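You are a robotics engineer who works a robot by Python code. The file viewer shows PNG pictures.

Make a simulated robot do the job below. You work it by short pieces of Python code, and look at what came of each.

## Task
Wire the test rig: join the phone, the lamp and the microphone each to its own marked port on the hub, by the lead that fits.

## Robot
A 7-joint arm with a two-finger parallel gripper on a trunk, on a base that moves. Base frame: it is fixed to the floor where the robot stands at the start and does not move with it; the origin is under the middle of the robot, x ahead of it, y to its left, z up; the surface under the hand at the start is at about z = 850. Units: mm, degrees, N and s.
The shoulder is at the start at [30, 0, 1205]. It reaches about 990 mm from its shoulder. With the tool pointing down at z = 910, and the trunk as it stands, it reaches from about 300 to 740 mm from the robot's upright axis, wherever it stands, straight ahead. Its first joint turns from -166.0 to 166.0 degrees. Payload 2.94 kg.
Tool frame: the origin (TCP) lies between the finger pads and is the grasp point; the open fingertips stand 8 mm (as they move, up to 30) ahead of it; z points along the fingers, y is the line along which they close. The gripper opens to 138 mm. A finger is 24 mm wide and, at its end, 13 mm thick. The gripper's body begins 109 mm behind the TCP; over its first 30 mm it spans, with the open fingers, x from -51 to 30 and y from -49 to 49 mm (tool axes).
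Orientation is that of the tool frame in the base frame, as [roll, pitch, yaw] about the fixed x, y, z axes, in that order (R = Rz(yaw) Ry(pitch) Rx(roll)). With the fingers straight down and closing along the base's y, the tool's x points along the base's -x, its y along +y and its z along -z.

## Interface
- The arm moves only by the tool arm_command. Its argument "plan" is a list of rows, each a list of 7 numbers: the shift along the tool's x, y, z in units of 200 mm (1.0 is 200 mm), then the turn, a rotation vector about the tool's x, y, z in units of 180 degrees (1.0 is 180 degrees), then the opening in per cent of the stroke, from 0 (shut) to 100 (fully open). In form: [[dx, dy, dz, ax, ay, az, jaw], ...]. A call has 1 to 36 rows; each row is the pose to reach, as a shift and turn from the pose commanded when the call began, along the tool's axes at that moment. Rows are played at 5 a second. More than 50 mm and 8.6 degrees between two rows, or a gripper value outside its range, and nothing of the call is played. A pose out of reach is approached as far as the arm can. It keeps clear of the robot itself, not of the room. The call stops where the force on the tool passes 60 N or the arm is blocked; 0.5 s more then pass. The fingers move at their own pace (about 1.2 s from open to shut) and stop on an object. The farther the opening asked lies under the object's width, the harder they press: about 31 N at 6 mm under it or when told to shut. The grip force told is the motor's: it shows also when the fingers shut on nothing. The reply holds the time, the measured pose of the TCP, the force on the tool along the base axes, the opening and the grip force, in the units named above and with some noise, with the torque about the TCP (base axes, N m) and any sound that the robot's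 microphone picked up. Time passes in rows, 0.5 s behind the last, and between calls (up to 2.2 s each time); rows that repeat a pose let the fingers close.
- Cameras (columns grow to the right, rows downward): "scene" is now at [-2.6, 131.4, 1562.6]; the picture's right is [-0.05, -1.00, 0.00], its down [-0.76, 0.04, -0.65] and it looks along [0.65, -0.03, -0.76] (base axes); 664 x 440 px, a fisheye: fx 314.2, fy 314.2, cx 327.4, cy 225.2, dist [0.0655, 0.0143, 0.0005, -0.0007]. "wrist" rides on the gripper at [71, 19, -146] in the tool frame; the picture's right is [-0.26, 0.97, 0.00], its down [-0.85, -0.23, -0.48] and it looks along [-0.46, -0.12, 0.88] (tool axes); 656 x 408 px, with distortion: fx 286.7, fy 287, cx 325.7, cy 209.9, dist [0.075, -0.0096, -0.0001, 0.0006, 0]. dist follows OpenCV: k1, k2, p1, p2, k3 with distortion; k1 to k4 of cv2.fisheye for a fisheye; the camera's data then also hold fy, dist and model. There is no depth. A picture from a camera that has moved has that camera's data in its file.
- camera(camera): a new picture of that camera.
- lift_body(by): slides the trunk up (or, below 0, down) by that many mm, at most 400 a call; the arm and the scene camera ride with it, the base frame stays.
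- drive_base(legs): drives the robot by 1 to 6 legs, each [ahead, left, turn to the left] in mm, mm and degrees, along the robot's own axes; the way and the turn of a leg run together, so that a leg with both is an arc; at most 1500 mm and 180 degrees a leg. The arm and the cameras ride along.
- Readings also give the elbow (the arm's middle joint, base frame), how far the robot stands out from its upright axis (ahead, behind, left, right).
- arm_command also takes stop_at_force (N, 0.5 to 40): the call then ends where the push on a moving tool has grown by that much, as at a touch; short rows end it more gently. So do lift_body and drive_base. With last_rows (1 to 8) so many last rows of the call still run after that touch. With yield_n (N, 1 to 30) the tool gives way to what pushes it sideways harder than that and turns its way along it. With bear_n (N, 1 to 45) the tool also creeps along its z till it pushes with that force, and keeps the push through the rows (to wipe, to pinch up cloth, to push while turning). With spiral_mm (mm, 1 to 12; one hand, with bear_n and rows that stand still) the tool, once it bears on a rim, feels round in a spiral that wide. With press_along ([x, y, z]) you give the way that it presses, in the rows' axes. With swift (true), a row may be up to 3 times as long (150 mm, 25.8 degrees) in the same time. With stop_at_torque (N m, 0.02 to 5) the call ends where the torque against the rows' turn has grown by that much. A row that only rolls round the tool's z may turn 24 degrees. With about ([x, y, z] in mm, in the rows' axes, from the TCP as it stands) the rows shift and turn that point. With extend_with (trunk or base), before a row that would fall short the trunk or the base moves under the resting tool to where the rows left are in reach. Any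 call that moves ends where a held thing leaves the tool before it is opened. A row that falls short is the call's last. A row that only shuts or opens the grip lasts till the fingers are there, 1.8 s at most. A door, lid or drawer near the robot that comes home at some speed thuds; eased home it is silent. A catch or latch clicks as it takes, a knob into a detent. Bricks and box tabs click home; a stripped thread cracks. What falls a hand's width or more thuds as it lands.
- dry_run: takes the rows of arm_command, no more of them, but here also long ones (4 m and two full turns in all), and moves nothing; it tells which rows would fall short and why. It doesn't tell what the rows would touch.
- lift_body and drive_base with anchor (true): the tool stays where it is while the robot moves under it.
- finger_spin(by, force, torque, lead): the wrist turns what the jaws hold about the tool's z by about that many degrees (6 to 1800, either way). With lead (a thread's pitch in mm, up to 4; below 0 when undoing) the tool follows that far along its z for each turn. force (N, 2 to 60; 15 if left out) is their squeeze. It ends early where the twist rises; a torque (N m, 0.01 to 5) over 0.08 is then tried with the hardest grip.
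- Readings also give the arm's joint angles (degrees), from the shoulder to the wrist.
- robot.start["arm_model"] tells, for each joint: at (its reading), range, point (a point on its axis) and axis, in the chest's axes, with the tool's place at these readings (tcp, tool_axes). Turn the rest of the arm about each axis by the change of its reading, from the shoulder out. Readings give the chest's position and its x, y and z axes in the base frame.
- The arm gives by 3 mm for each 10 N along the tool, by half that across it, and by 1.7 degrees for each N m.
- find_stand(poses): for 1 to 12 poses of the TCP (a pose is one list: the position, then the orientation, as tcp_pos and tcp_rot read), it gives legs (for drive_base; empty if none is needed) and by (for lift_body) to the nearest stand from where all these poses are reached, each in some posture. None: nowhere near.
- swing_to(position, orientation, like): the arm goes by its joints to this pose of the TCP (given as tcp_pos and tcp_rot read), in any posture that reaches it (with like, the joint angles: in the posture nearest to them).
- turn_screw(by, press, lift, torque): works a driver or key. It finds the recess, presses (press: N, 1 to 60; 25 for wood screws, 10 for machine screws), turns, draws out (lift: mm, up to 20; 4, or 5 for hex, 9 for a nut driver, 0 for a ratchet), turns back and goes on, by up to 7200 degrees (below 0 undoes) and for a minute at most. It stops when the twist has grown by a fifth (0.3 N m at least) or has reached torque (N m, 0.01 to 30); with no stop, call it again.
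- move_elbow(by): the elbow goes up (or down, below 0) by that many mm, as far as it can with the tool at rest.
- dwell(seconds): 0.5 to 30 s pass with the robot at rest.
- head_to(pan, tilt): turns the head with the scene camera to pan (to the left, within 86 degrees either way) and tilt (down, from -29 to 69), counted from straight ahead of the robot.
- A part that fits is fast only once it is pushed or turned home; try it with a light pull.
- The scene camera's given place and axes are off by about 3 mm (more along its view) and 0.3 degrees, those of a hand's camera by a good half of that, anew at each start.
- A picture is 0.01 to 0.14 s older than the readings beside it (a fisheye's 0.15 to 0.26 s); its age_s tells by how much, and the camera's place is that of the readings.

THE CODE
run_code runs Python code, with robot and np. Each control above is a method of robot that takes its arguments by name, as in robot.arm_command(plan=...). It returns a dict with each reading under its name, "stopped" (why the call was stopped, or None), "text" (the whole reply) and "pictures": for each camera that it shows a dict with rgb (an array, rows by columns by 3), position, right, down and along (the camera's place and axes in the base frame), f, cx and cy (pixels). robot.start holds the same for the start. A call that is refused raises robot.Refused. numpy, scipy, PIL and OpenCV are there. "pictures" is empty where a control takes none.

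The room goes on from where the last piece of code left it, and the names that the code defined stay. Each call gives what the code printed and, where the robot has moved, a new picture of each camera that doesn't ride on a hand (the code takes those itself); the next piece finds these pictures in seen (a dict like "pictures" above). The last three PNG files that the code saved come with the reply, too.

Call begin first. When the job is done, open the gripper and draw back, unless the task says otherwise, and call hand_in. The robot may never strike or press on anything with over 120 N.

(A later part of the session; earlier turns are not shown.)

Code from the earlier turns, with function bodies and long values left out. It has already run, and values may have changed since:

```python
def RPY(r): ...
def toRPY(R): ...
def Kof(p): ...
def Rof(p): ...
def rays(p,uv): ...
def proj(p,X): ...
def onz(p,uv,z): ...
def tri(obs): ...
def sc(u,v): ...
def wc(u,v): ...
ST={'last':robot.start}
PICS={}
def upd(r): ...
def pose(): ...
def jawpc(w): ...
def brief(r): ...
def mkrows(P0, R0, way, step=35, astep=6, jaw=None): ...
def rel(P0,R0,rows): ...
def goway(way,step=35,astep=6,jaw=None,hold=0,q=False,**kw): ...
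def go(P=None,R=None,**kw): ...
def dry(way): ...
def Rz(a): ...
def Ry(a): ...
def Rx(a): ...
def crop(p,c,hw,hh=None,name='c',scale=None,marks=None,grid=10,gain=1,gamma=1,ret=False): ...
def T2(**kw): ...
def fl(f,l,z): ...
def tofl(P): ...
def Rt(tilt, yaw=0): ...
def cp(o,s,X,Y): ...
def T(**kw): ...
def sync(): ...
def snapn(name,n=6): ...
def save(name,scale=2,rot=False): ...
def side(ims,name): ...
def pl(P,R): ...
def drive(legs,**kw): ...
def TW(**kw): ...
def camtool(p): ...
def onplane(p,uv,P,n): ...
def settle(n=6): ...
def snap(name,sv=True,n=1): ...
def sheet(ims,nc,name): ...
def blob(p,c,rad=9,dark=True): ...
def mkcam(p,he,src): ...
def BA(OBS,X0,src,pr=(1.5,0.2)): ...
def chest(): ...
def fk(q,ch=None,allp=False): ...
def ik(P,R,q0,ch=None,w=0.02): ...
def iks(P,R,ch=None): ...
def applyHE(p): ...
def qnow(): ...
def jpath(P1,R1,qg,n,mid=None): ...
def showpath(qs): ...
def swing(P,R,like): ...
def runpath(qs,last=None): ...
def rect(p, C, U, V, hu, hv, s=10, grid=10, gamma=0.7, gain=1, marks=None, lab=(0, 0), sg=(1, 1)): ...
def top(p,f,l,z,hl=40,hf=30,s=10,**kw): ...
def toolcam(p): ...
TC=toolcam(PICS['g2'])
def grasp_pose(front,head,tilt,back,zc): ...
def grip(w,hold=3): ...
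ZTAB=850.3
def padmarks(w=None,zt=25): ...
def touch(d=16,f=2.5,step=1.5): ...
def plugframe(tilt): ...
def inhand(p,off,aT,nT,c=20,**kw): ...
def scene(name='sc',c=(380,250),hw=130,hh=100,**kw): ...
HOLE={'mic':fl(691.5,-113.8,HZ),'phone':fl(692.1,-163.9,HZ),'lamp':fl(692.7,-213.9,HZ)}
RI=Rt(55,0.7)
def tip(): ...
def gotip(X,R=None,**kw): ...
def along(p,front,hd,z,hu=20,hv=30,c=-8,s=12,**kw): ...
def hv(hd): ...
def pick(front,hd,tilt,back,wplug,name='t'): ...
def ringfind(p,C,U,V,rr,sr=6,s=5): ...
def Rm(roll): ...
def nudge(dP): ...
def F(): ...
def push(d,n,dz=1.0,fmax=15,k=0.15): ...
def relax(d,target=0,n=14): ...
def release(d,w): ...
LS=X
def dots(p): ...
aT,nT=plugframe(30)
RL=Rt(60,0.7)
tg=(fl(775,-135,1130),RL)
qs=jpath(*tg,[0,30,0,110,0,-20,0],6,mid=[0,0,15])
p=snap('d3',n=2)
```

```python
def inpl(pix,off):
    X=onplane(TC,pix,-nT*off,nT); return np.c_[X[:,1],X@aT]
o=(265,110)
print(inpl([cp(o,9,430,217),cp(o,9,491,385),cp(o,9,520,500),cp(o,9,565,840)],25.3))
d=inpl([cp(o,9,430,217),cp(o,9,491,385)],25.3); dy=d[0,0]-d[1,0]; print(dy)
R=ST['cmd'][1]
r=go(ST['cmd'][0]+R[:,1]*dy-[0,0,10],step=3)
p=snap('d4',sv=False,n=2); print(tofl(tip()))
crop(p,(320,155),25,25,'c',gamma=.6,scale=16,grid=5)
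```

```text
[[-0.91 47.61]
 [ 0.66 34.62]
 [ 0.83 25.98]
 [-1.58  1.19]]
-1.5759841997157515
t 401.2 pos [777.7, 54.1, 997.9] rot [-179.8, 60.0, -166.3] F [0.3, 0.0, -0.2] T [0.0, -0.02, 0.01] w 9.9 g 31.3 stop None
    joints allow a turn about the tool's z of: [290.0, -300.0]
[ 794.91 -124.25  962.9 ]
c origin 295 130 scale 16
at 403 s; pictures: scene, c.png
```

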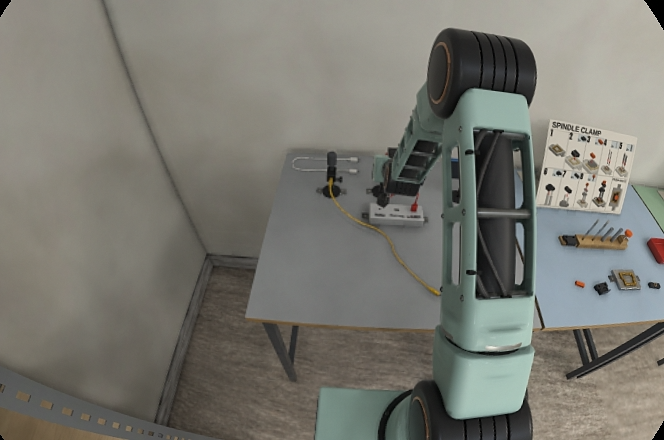

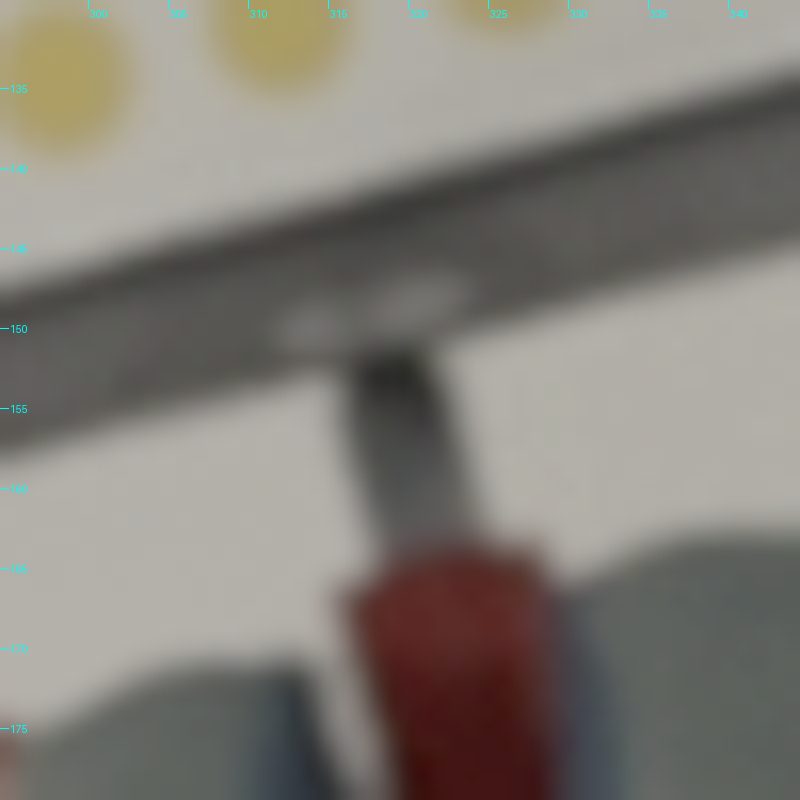

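```python
r=go(ST['cmd'][0]-[0,0,9],step=1,stop_at_force=2.5)
p=snap('d5',sv=False,n=2); print(tofl(tip()),tofl(F()))
crop(p,(320,155),25,25,'c',gamma=.6,scale=16,grid=5)
```

```text
t 404.5 pos [778.4, 55.6, 994.6] rot [-179.9, 60.0, -166.3] F [0.1, -1.0, 0.7] T [-0.01, -0.03, -0.03] w 9.9 g 31.1 stop stopped in row 6: the force on the tool changed by as much as was asked; the commanded pose now lies on the row's line, as far along as the tool got
    joints allow a turn about the tool's z of: [290.0, -300.0] | stopped in row 6: the force on the tool changed by as much as was asked; the commanded pose now lies on the row's line, as far along as the tool got
[ 796.15 -122.9   959.7 ] [ 0.47  0.14 -0.03]
c origin 295 130 scale 16
at 407 s; pictures: scene, c.png
```

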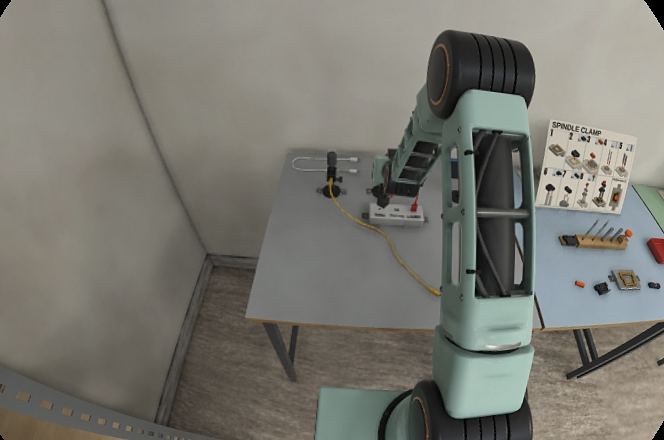

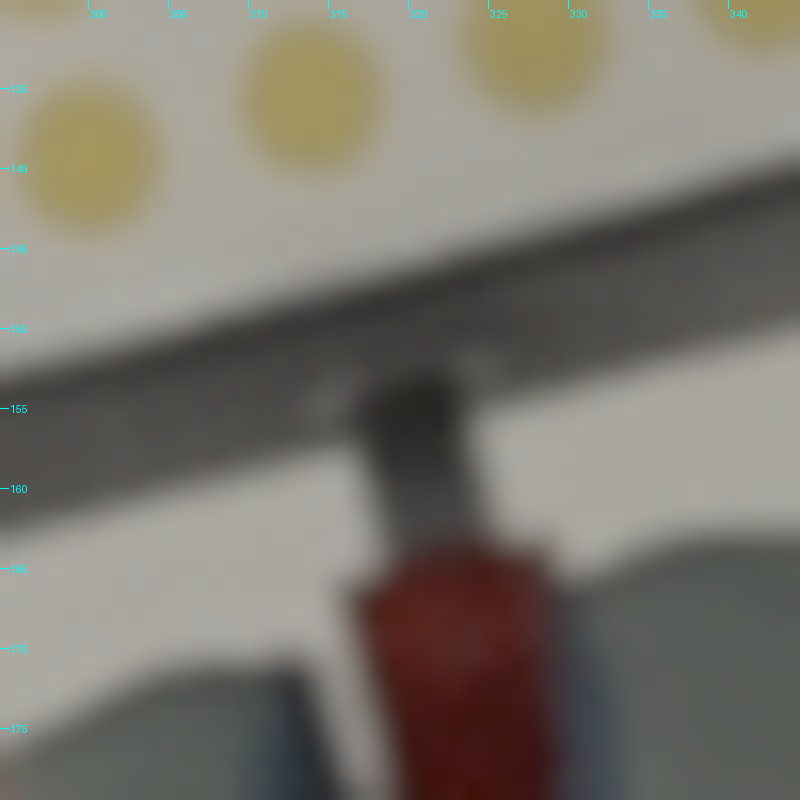

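```python
push([0,0,-1],8,fmax=7)
p=snap('d6',sv=False,n=2)
crop(p,(320,160),25,25,'c',gamma=.6,scale=16,grid=5)
```

```text
0 tip [ 796.1 -122.9  959.7] F [ 0.4  0.4 -0.8] w 9.9
1 tip [ 796.1 -122.9  959.6] F [0.3 0.1 1.9] w 9.9
2 tip [ 796.1 -122.9  959.2] F [0.1 0.2 3.6] w 9.9
3 tip [ 796.4 -123.5  958.6] F [ 0.3 -0.1  4. ] w 9.9
4 tip [ 796.7 -124.6  958.7] F [0.  0.1 4.7] w 9.9
5 tip [ 796.8 -124.6  958.5] F [-0.1 -0.2  5.2] w 9.9
6 tip [ 795.8 -124.2  957. ] F [-0.5  0.1  6.3] w 9.9
7 tip [ 795.8 -124.3  956.5] F [-1.  -0.2  7.1] w 9.9
c origin 295 135 scale 16
at 418 s; pictures: scene, c.png
```

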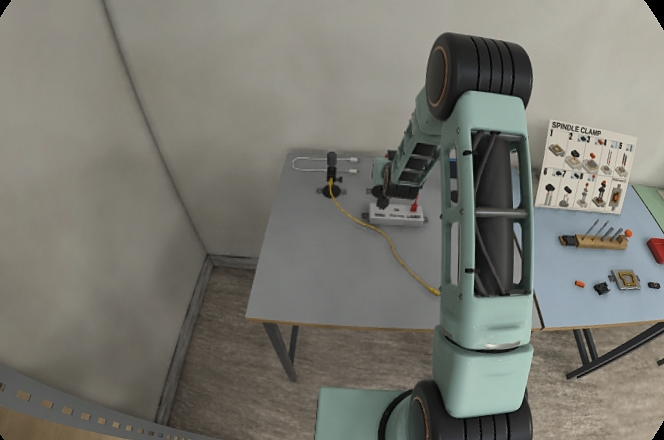

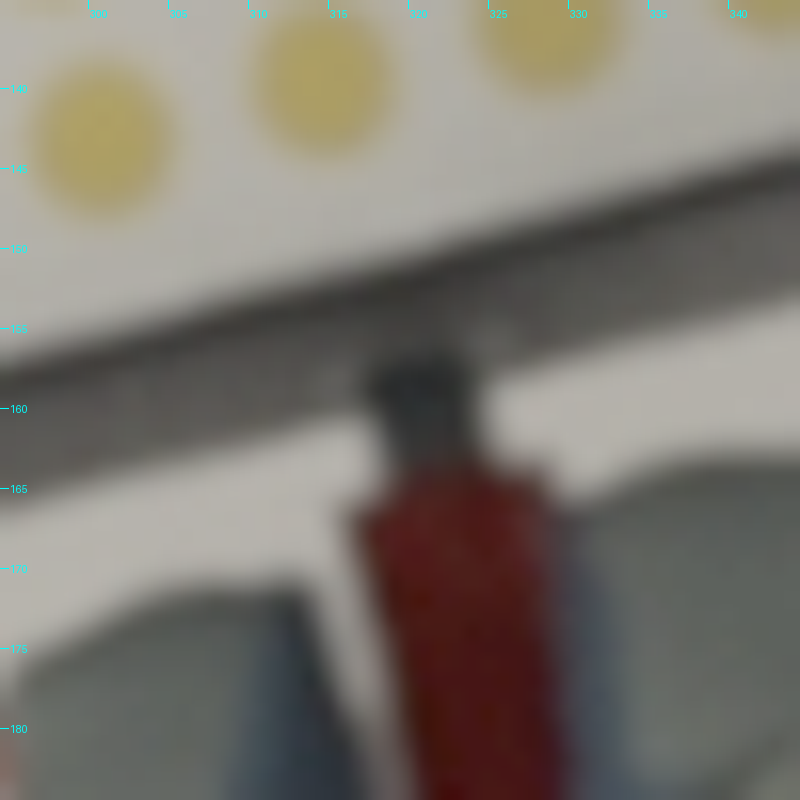

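```python
push([0,0,-1],14,fmax=14)
p=snap('d7',sv=False,n=2)
crop(p,(320,165),25,25,'c',gamma=.6,scale=16,grid=5)
```

```text
0 tip [ 795.8 -124.2  956.5] F [-0.6 -0.3  7.1] w 9.9
1 tip [ 796.7 -124.1  956.7] F [0.  0.1 8.2] w 9.9
2 tip [ 796.5 -124.4  956.4] F [-1.5 -0.3  9.8] w 9.9
3 tip [ 796.5 -124.4  956.3] F [-1.8  0.2 10. ] w 9.9
    ['heard: snap'] None
4 tip [ 795.9 -125.1  953.2] F [-1.4 -0.2  7.9] w 9.9
5 tip [ 795.6 -123.9  953.2] F [-1.2 -0.2  8. ] w 9.9
6 tip [ 796.4 -125.   952.2] F [0.8 0.  8. ] w 9.9
7 tip [ 796.3 -125.1  952.1] F [-0.  -0.2 10.6] w 9.9
8 tip [ 796.3 -125.   952. ] F [-0.4 -0.1 12.2] w 9.9
9 tip [ 796.3 -125.   952. ] F [-0.2  0.1 11.7] w 9.9
10 tip [ 796.4 -125.   952.1] F [-0.3 -0.2 13.4] w 9.9
11 tip [ 796.3 -125.2  952. ] F [-0.8  0.1 14.6] w 9.9
c origin 295 140 scale 16
at 433 s; pictures: scene, c.png
```

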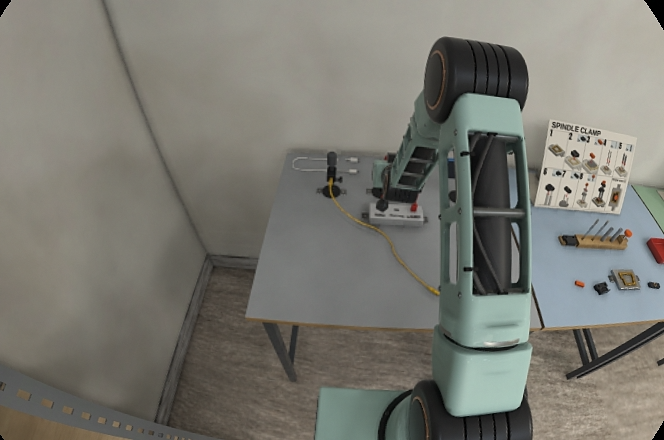

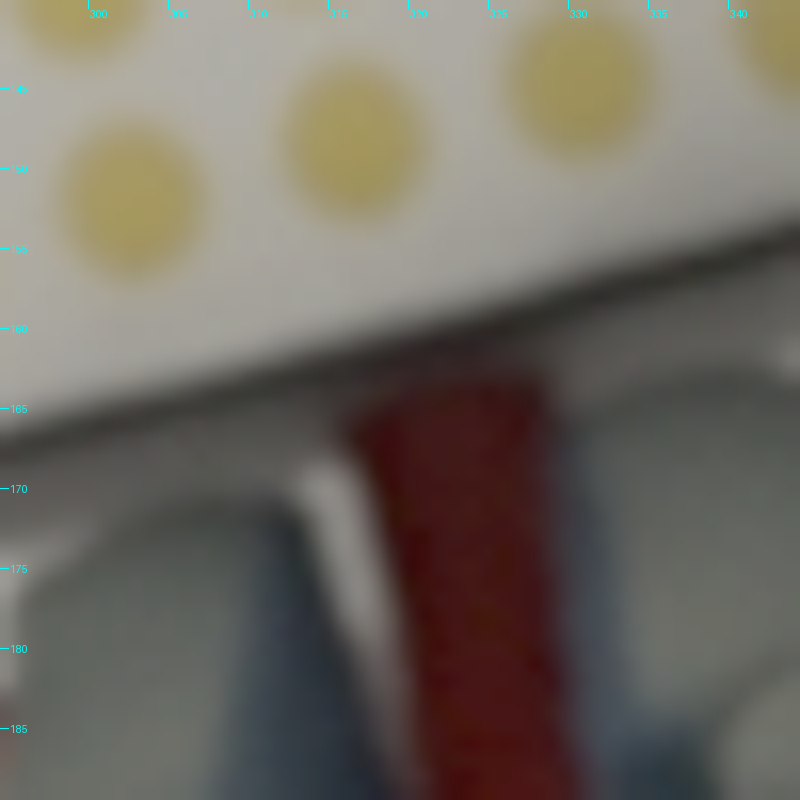

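```python
release([0,0,-1],20)
p=snap('d8')
ps=robot.camera(camera='scene')['pictures']['scene']
X=tofl(onz(ps,[(439.5,294),(430,289)],855)); print(X); hd=np.degrees(np.arctan2(*(X[0]-X[1])[[1,0]])); print(hd)
tg=(fl(520,-200,1040),Rt(-10,hd+180))
qs=jpath(*tg,[0,30,0,120,-10,50,-50],4,mid=fl(0,0,30)); showpath(qs)
```

```text
0 tip [ 796.3 -125.2  952. ] F [-0.9 -0.  14.8]
1 tip [ 796.4 -125.2  952. ] F [ 0.2 -0.1 12. ]
2 tip [ 796.2 -125.1  952. ] F [1.  0.2 9. ]
3 tip [ 796.1 -125.1  952. ] F [1.3 0.2 4.2]
4 tip [ 796.1 -125.   952. ] F [ 1.9 -0.1  2.6]
5 tip [ 795.9 -125.   952. ] F [2.7 0.4 2.5]
6 tip [ 795.7 -125.   952. ] F [ 0.6  1.1 -1.1]
7 tip [ 795.8 -125.   952.1] F [-0.5  2.5 -2. ]
0 tip [ 795.8 -125.   952.1] F [-0.5  2.7 -2.5]
1 tip [ 795.8 -125.   952.1] F [-0.8  1.3 -3. ]
2 tip [ 795.7 -125.1  952.1] F [ 1.2  0.9 -1.5]
3 tip [ 795.8 -125.1  952.1] F [0.1 0.1 2.4]
4 tip [ 795.8 -125.   952.2] F [-1.6  0.1  0.9]
t 448.4 pos [778.7, 53.8, 986.6] rot [-180.0, 59.9, -166.2] F [-0.2, -0.2, 0.2] T [0.01, -0.01, 0.0] w 19.3 g 0.1 stop None
    mean force: [-0.39, -0.03, 0.41] | joints allow a turn about the tool's z of: [290.0, -300.0]
t 450.9 pos [761.6, 48.8, 1000.0] rot [-179.9, 59.9, -166.3] F [-0.1, -0.6, 0.4] T [-0.01, 0.02, 0.01] w 19.3 g 0.0 stop None
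    joints allow a turn about the tool's z of: [290.0, -300.0]
t 452.2 pos [718.5, 39.9, 1032.8] rot [-179.9, 59.7, -166.3] F [0.5, -0.7, -0.4] T [0.0, 0.02, 0.0] w 19.3 g 0.0 stop None
    joints allow a turn about the tool's z of: [290.0, -300.0]
[[ 430.21 -272.19  855.  ]
 [ 443.65 -247.82  855.  ]]
-118.86669880831462
[ -1.  23.   1. 125.   2. -15. -16.] tcp [ 662. -143. 1057.] z [ 0.73  0.02 -0.68] x [-0.66 -0.26 -0.71] cam [ 505. -146. 1103.] elb [ 248. -157. 1521.]
[  1.  16.   1. 123.  -2.   8. -29.] tcp [ 615. -162. 1066.] z [ 0.54 -0.   -0.84] x [-0.72 -0.51 -0.46] cam [ 476. -182. 1151.] elb [ 213. -161. 1537.]
[  1.  17.   0. 116.  -6.  31. -42.] tcp [ 567. -181. 1061.] z [ 0.27 -0.06 -0.96] x [-0.67 -0.72 -0.15] cam [ 466. -211. 1186.] elb [ 214. -162. 1537.]
[  0.  25.   0. 107. -11.  54. -54.] tcp [ 520. -200. 1040.] z [-0.08 -0.15 -0.98] x [-0.48 -0.86  0.17] cam [ 482. -230. 1196.] elb [ 259. -160. 1515.]
at 453 s; pictures: scene, d8.png
```

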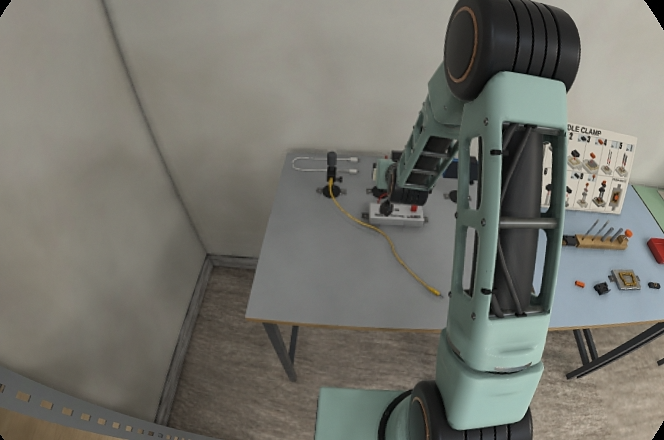

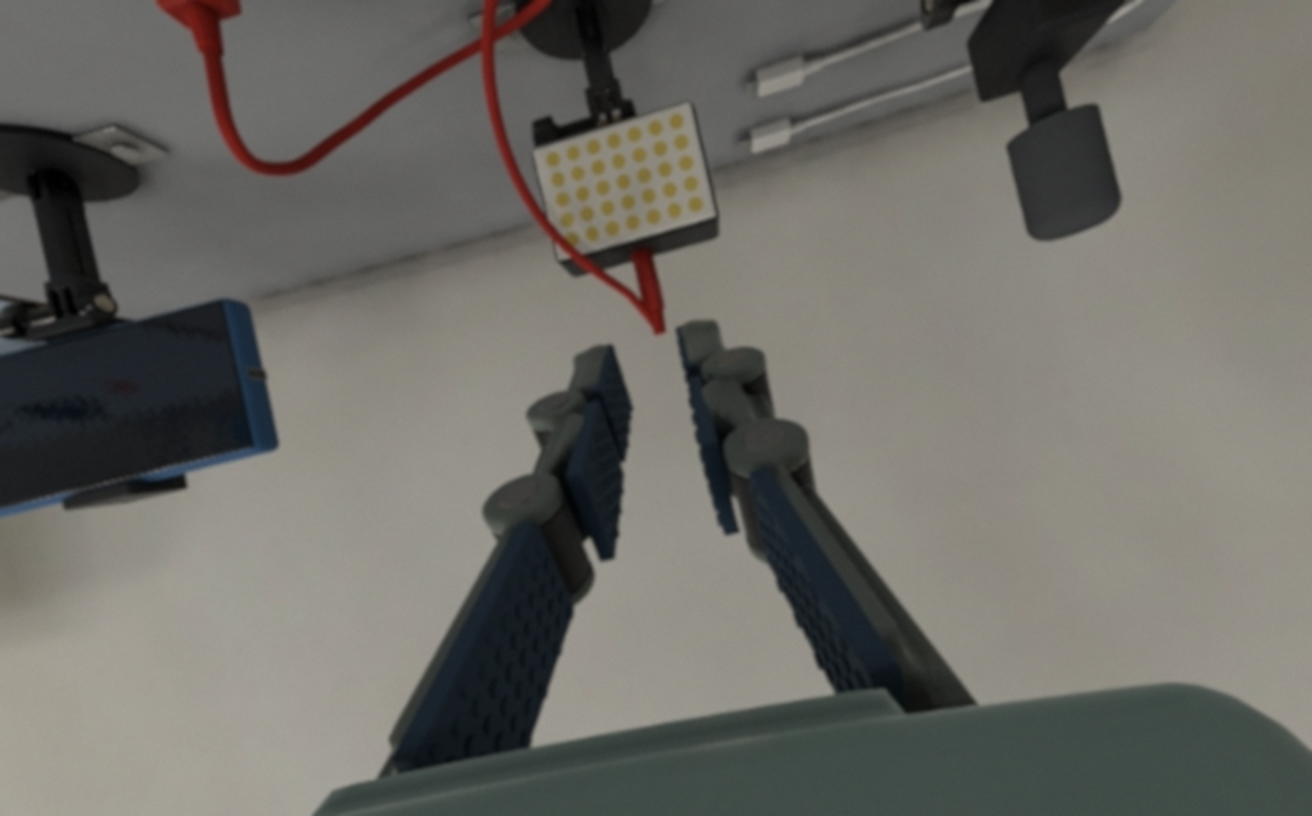

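```python
r=runpath(qs,tg)
hd+=360
P,R=grasp_pose(X[0],hd,35,23,ZTAB+35)
r=goway([(P+[0,0,60],R),(P,R)],jaw=jawpc(40)); print(qnow(),tofl(r['elbow']))
p=snap('e1',sv=False,n=2)
along('e1',X[0],hd,855.3,hu=25,hv=35).save('c.png')
```

```text
t 458.0 pos [552.4, -76.8, 1041.2] rot [-179.8, -9.7, -105.6] F [-0.5, -0.3, 0.2] T [-0.02, -0.03, 0.0] w 19.3 g 0.0 stop None
[  2.2  24.3   2.3 107.4 -11.9  53.7 -53.4]
t 459.9 pos [488.3, -140.0, 914.7] rot [179.7, -35.0, -105.6] F [0.3, -1.0, -0.3] T [-0.02, -0.05, 0.03] w 39.5 g 0.0 stop None
    joints allow a turn about the tool's z of: [280.0, -160.0]
[-12.4  43.   -7.8 113.2 -30.4  49.7 -30.1] [ 342.19 -108.17 1442.8 ]
at 461 s; pictures: scene, c.png
```

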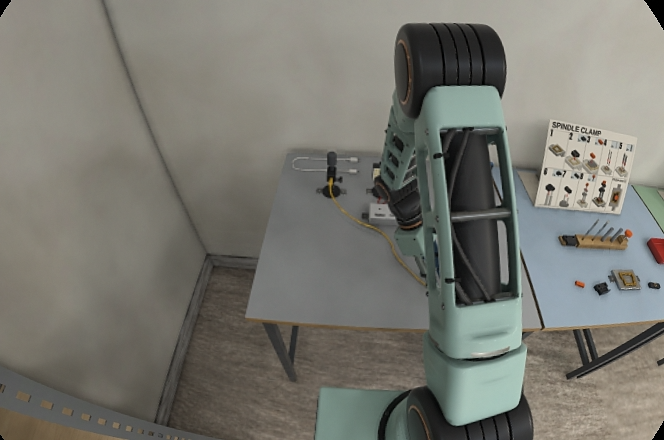

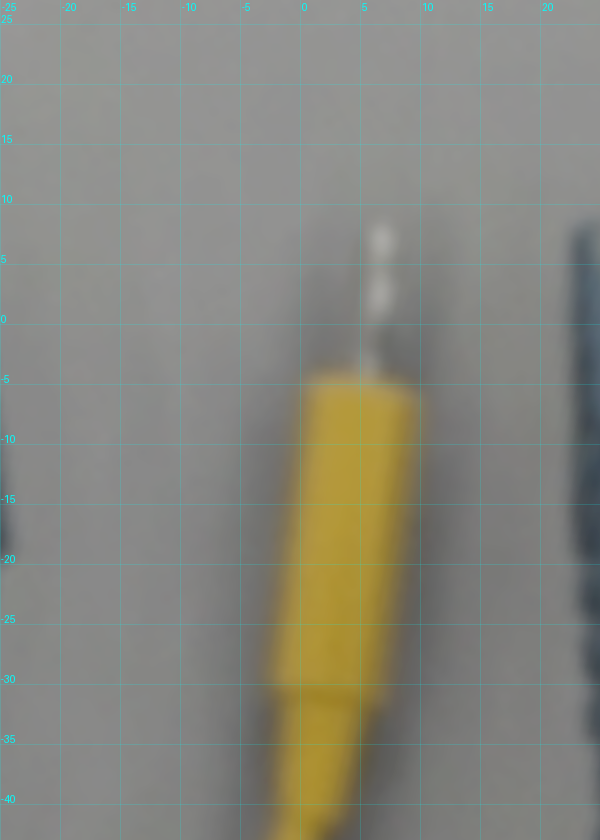

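```python
fr=X[0]+hv(hd)*-5.3+5.2*np.cross(hv(hd),[0,0,1]); hd=hd-6.6
pick(fr,hd,35,22,10.5,'yf')
aT,nT=plugframe(35); inhand('yf2',25.0,aT,nT,20).save('c2.png')
```

```text
touch corner [ 441.98 -247.38  851.08] [0.25, 0.14, 0.06]
touch corner [ 439.99 -247.54  850.38] [0.31, -0.13, 0.47]
10.0 18.2
10.0 30.6
10.0 31.1 None
t 478.0 pos [487.8, -136.0, 908.9] rot [179.9, -34.8, -112.2] F [-1.5, -0.1, 0.3] T [0.02, -0.04, 0.03] w 10.0 g 31.2 stop None
    joints allow a turn about the tool's z of: [270.0, -170.0]
grip z 880.1
at 480 s; pictures: scene, c.png, c2.png
```

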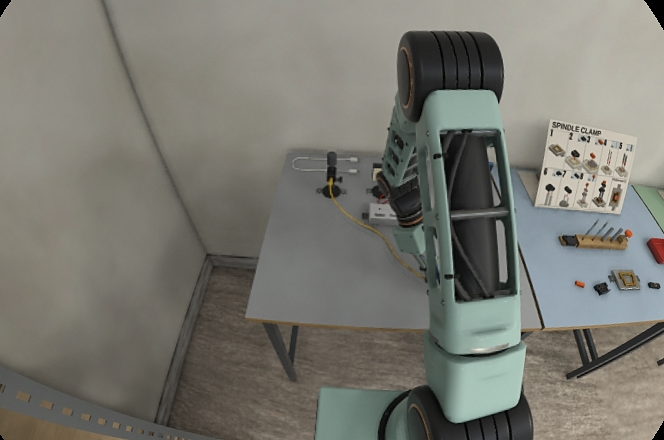

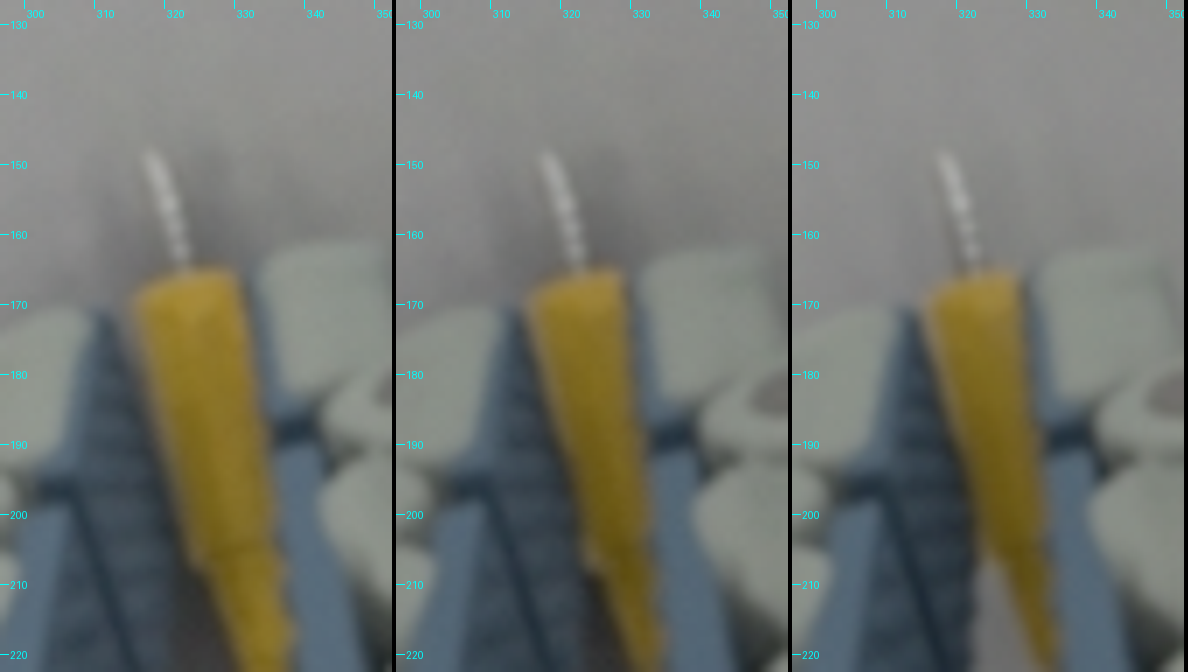

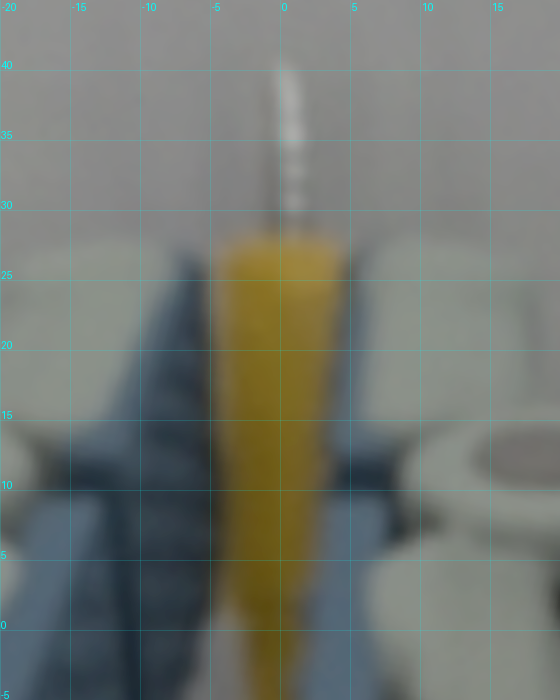

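```python
tipT=aT*40.7-nT*25.0+np.array([0,-0.3,0])
r=goway([(fl(470,-200,970),Rt(-30,50)),(fl(530,-110,1020),Rt(-15,30))],step=20); print(qnow())
tg=(fl(650,-50,1020),RI)
qs=jpath(*tg,[-15,35,0,125,10,-40,0],6,mid=[0,0,15]); showpath(qs)
```

```text
t 482.0 pos [542.8, 12.1, 1018.5] rot [180.0, -14.9, -137.3] F [0.1, -0.2, -0.4] T [0.03, -0.02, -0.02] w 10.0 g 31.2 stop None
    joints allow a turn about the tool's z of: [240.0, -200.0]
[-10.1  34.2  -1.5  95.8  -4.8  64.1 -17.9]
[ -8.  27.  -1. 106.  -0.  47. -16.] tcp [ 551. -101. 1027.] z [ 0.01 -0.01 -1.  ] x [-0.91 -0.41 -0.01] cam [ 477. -111. 1172.] elb [ 268. -133. 1508.]
[ -7.  22.  -1. 114.   5.  31. -15.] tcp [ 571.  -91. 1032.] z [ 0.23  0.06 -0.97] x [-0.92 -0.31 -0.24] cam [ 466. -104. 1157.] elb [ 242. -139. 1524.]
[ -8.  20.  -1. 121.   9.  14. -14.] tcp [ 591.  -81. 1034.] z [ 0.42  0.09 -0.9 ] x [-0.88 -0.21 -0.43] cam [ 463.  -90. 1135.] elb [ 230. -139. 1529.]
[-10.  21.  -1. 126.  14.  -3. -12.] tcp [ 610.  -70. 1033.] z [ 0.58  0.09 -0.81] x [-0.8  -0.12 -0.59] cam [ 466.  -73. 1109.] elb [ 235. -132. 1526.]
[-13.  24.  -0. 129.  19. -19. -11.] tcp [ 630.  -60. 1028.] z [ 0.71  0.06 -0.7 ] x [-0.7  -0.05 -0.71] cam [ 475.  -53. 1080.] elb [ 253. -119. 1515.]
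[-17.  31.  -0. 129.  23. -36.  -9.] tcp [ 650.  -50. 1020.] z [ 0.82  0.01 -0.57] x [-0.57 -0.01 -0.82] cam [ 489.  -33. 1046.] elb [ 283.  -98. 1493.]
at 482 s; pictures: scene
```

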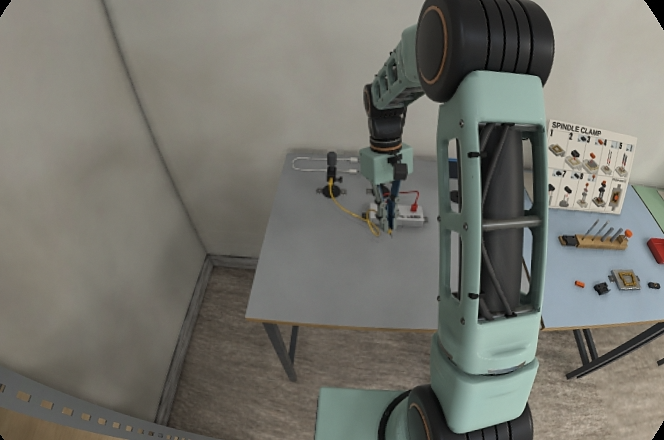

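```python
r=runpath([qs[i] for i in (0,2,4,5)],tg)
r=gotip(fl(690,-45,905),RI,step=12)
p=snap('e2'); scene(c=(370,215),hw=100,hh=80)
```

```text
t 487.0 pos [643.0, 97.9, 1020.2] rot [179.8, 54.8, -166.3] F [-0.6, -0.2, -0.5] T [0.0, 0.02, 0.0] w 10.0 g 30.5 stop None
[-16.9  30.6  -0.3 129.3  22.6 -35.7  -8.9]
t 489.0 pos [657.2, 107.2, 945.4] rot [179.8, 54.8, -166.3] F [0.3, 0.3, 0.3] T [0.03, 0.0, 0.0] w 10.0 g 30.8 stop None
    joints allow a turn about the tool's z of: [280.0, -300.0]
sc origin 270 135 scale 5
at 490 s; pictures: scene, e2.png, sc.png
```

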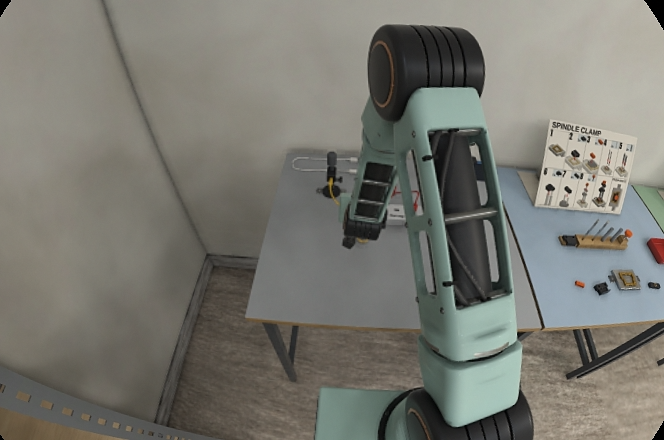

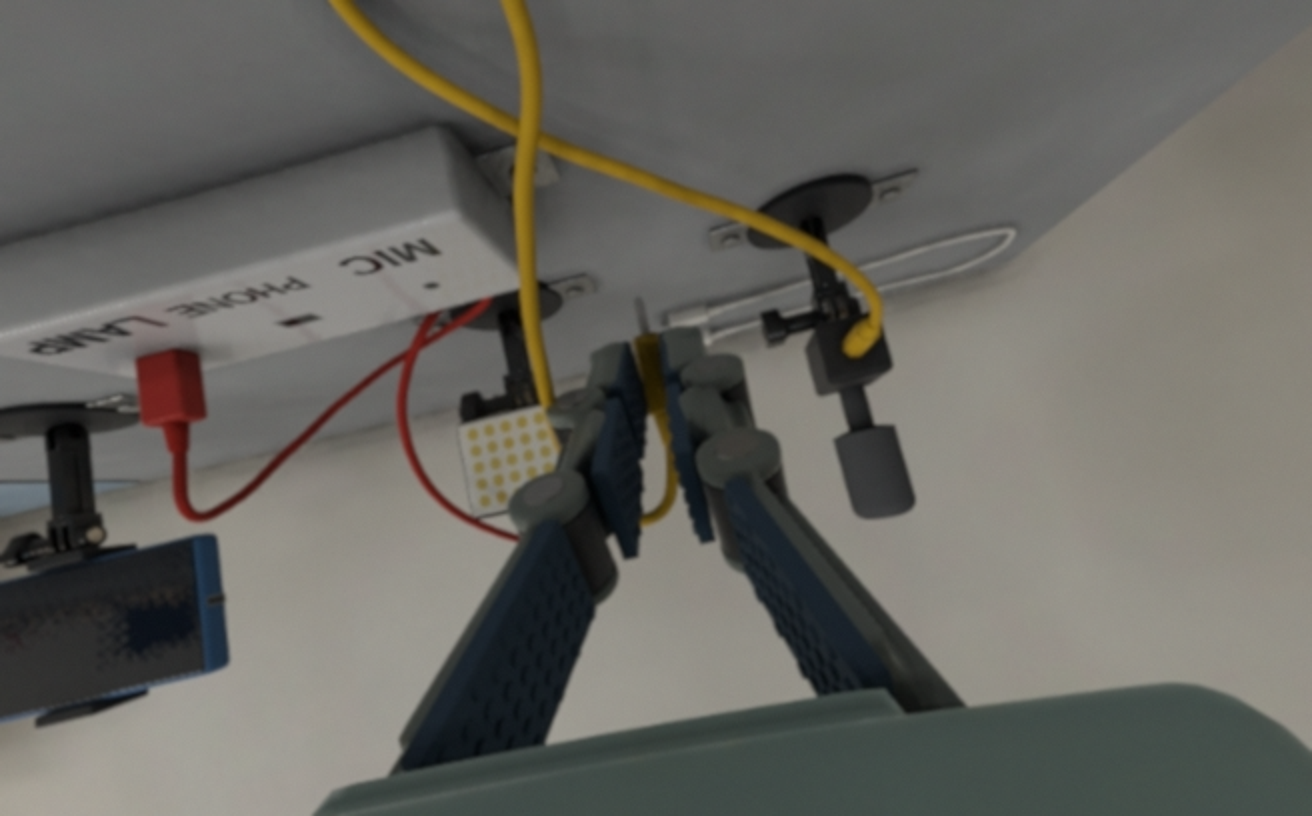

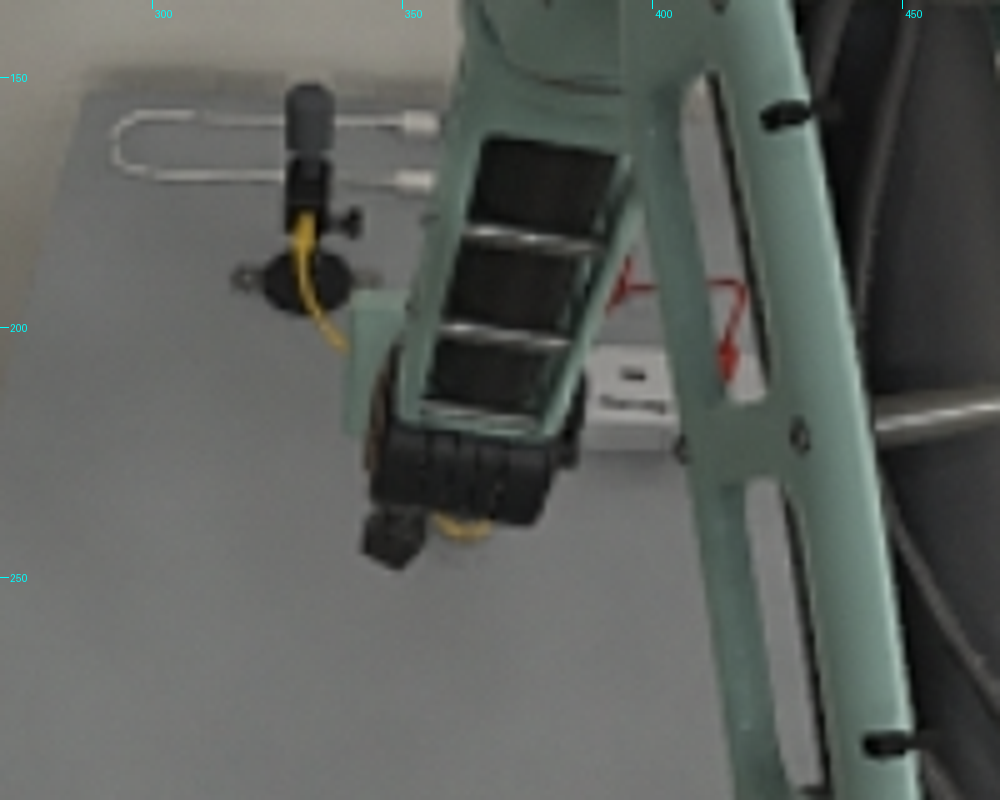

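```python
r=gotip(HOLE['mic']+[0,0,15],RI,step=8)
p=snap('e3',n=2); print(tofl(tip()))
crop(p,(315,150),55,50,'c',gamma=.7,marks=proj(p,[HOLE['mic'],tip()]))
```

```text
t 492.1 pos [675.1, 39.7, 935.3] rot [179.8, 54.7, -166.3] F [-0.2, -0.2, -1.0] T [0.03, -0.01, -0.01] w 10.0 g 31.1 stop None
    joints allow a turn about the tool's z of: [280.0, -290.0]
[ 691.27 -114.09  894.37]
c origin 260 100 scale 9
at 494 s; pictures: scene, e3.png, c.png
```

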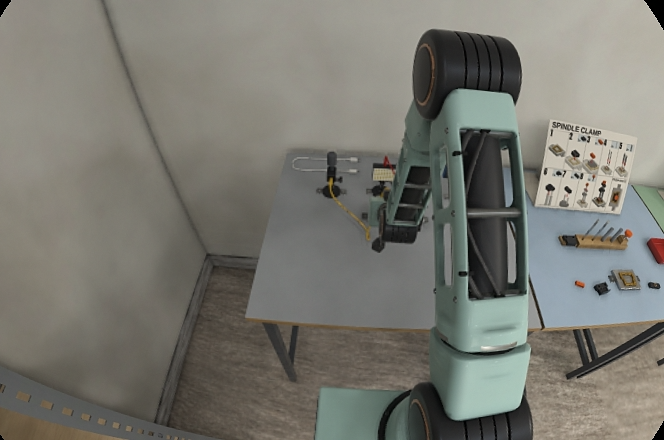

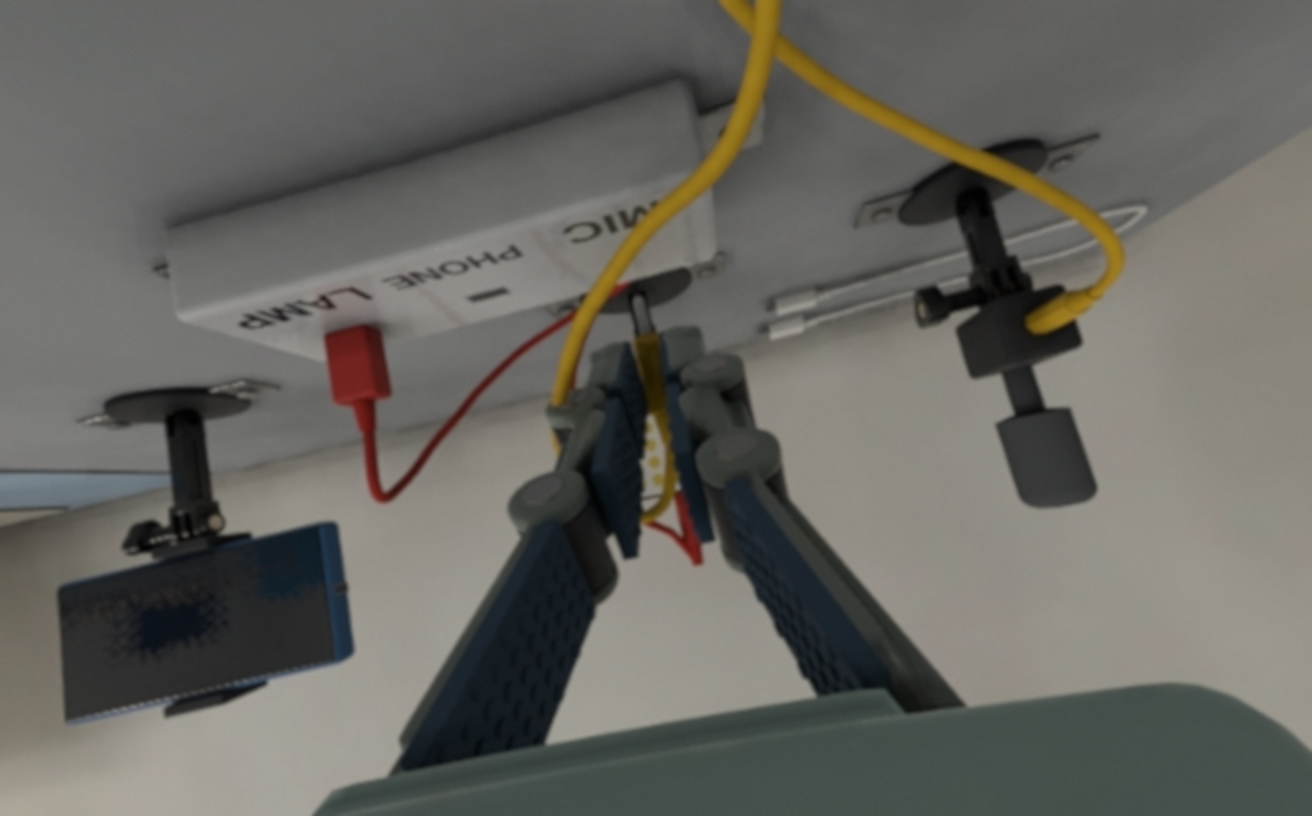

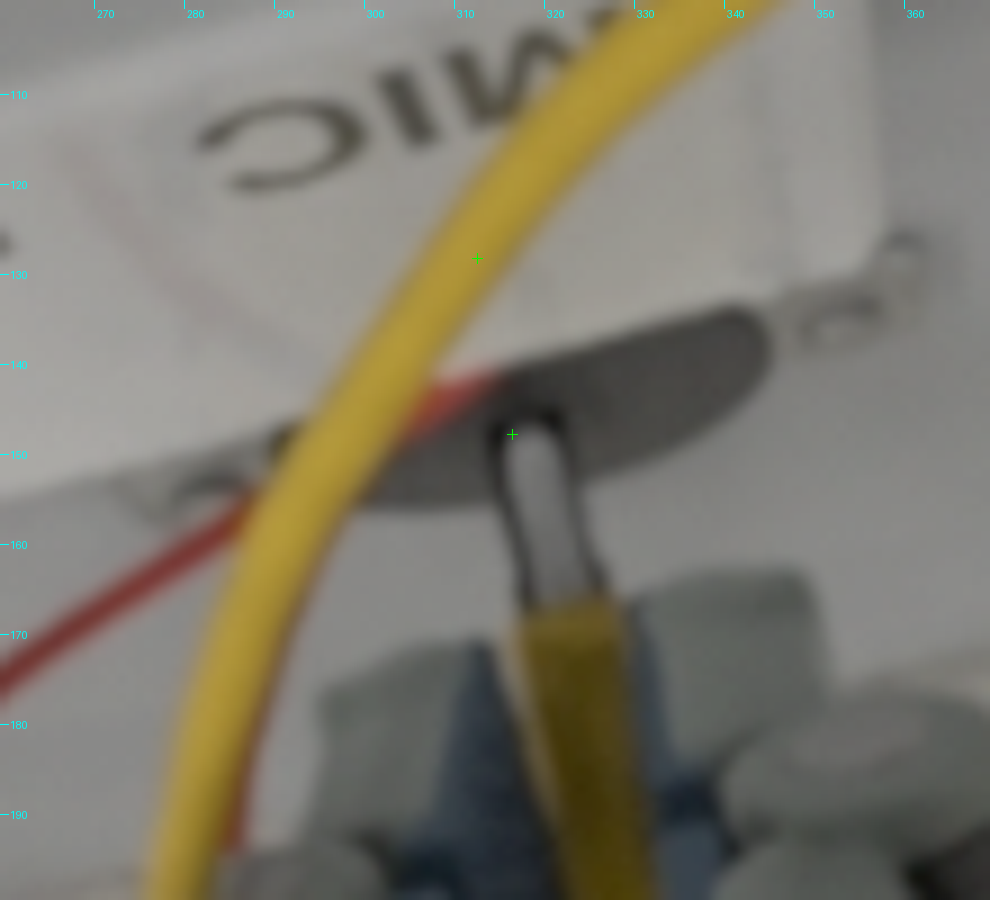

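```python
r=gotip(HOLE['mic']+[0,0,4],RI,step=3)
p=snap('e4',sv=False,n=3); print(tofl(tip()),tofl(F()))
crop(p,(318,150),28,25,'c',gamma=.8,scale=16,grid=5,marks=proj(p,[HOLE['mic'],tip()]))
```

```text
t 494.7 pos [675.5, 40.4, 925.6] rot [179.9, 54.8, -166.3] F [0.1, 0.8, -0.3] T [0.0, 0.0, 0.01] w 10.0 g 30.8 stop None
    joints allow a turn about the tool's z of: [280.0, -290.0]
[ 691.82 -113.91  884.97] [-0.2  -0.03 -0.06]
c origin 290 125 scale 16
at 498 s; pictures: scene, c.png
```

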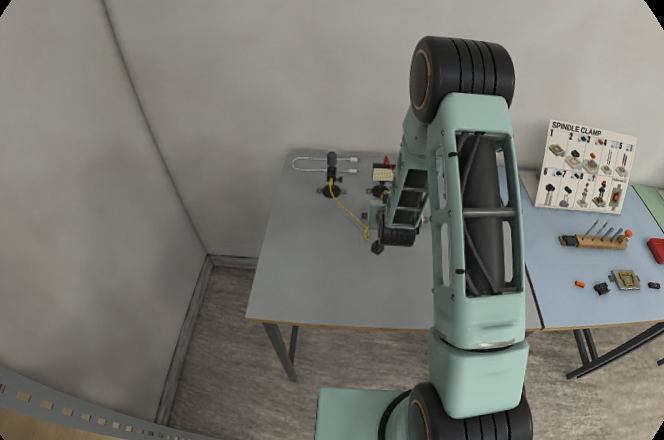

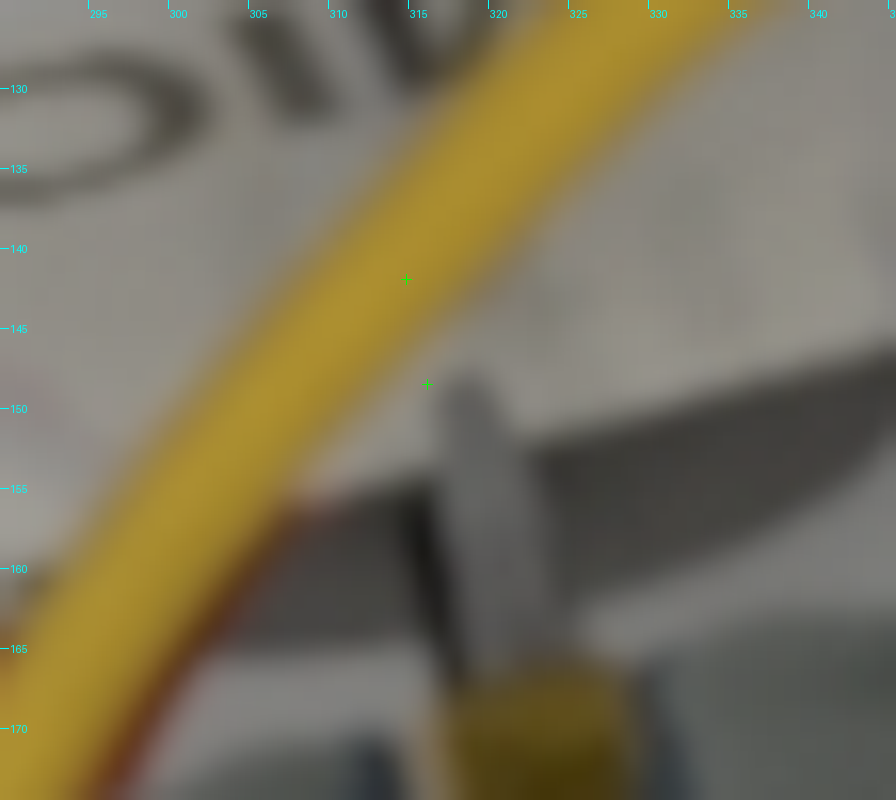

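```python
for k in ('e2','e3','e4'):
    p=PICS[k]; c=proj(p,HOLE['phone'])[0]; b=blob(p,c,7); cm=proj(p,HOLE['mic'])[0]
    print(k,c,b,b-c,'mic pred',cm+b-c, (blob(p,cm,4)-cm) if k=='e2' else '')
print(inpl([cm+b-c,cp((290,125),16,468,385)],25.0))
```

```text
e2 [151.25 159.5 ] [148.73 159.93] [-2.53  0.44] mic pred [213.97 142.59] [-1.19  0.26]
e3 [243.03 147.45] [243.75 146.93] [ 0.71 -0.52] mic pred [313.25 127.74] 
e4 [244.81 160.82] [245.41 161.66] [0.6  0.85] mic pred [315.5  142.82] 
[[-0.59 44.55]
 [ 0.71 40.17]]
at 498 s; pictures: none, as the robot has not moved
```

```python
r=go(ST['cmd'][0]-ST['cmd'][1][:,1]*0.8-[0,0,1],q=True); settle()
r=go(ST['cmd'][0]-[0,0,9],step=1,stop_at_force=2.5)
p=snap('e5',sv=False,n=2); print(tofl(tip()),tofl(F()))
crop(p,(318,155),28,25,'c',gamma=.8,scale=16,grid=5)
```

```text
t 501.4 pos [673.8, 39.4, 917.6] rot [179.9, 54.7, -166.3] F [0.5, 0.5, -0.8] T [0.02, -0.02, 0.03] w 10.0 g 31.1 stop stopped in row 9: the force on the tool changed by as much as was asked; the commanded pose now lies on the row's line, as far along as the tool got
    joints allow a turn about the tool's z of: [280.0, -280.0] | stopped in row 9: the force on the tool changed by as much as was asked; the commanded pose now lies on the row's line, as far along as the tool got
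[ 689.98 -114.31  876.97] [ 0.26  0.04 -1.1 ]
c origin 290 130 scale 16
at 504 s; pictures: scene, c.png
```

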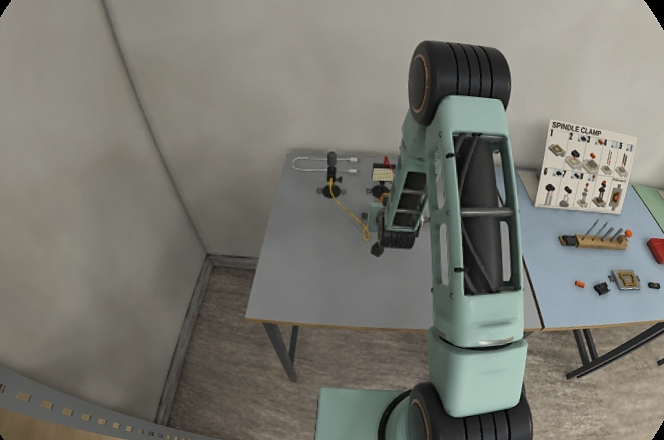

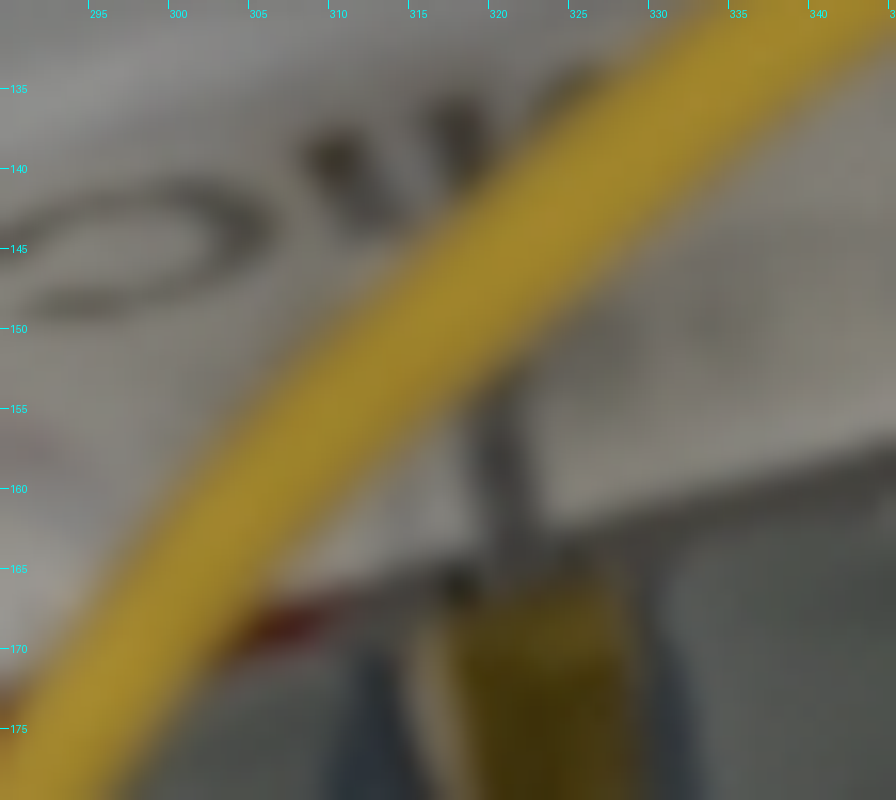

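```python
push([0,0,-1],24,fmax=14)
p=snap('e6',sv=False,n=2)
crop(p,(320,165),35,30,'c',gamma=.7,grid=5)
```

```text
0 tip [ 690.  -114.3  877. ] F [ 0.   0.2 -0.7] w 10.0
1 tip [ 689.9 -114.2  877. ] F [-0.   0.3  2.7] w 10.0
2 tip [ 689.9 -114.2  877. ] F [-0.  -0.   2.8] w 10.0
3 tip [ 691.5 -113.8  876.6] F [-0.4 -0.3  3.8] w 10.0
4 tip [ 690.4 -113.9  873.8] F [ 0.5 -0.   2.6] w 10.0
5 tip [ 690.4 -113.9  873.8] F [ 0.8 -0.2  2.8] w 10.0
6 tip [ 691.4 -114.4  873.4] F [-0.1  0.7  3.7] w 10.0
7 tip [ 691.4 -114.3  872.9] F [-0.4  0.4  5.4] w 10.0
8 tip [ 691.2 -114.2  872.8] F [-2.2  0.   6.2] w 10.0
9 tip [ 691.2 -114.   872.5] F [-0.9  0.7  7.3] w 10.0
10 tip [ 691.7 -114.5  871. ] F [-0.9  0.2  7.6] w 10.0
11 tip [ 691.  -114.6  870.8] F [-1.  -0.4  9.2] w 10.0
12 tip [ 692.1 -114.3  868.5] F [-0.5 -0.1  7.8] w 10.0
    ['heard: snap'] None
13 tip [ 690.5 -114.8  867. ] F [-0.3 -0.1  7.1] w 10.0
14 tip [ 690.4 -114.8  866.6] F [-0.7  0.1  7.9] w 10.0
15 tip [ 692.2 -114.3  866.7] F [-0.5 -0.3  8.2] w 10.0
16 tip [ 692.1 -114.3  866.6] F [-1.3 -0.2 10.4] w 10.0
17 tip [ 692.2 -114.1  866.6] F [-0.1  0.1 13.1] w 10.0
18 tip [ 692.2 -114.1  866.5] F [-0.3  0.1 13.1] w 10.0
19 tip [ 692.4 -114.1  866.6] F [-2.4 -0.2 15.7] w 10.0
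c origin 285 135 scale 15
at 529 s; pictures: scene, c.png
```

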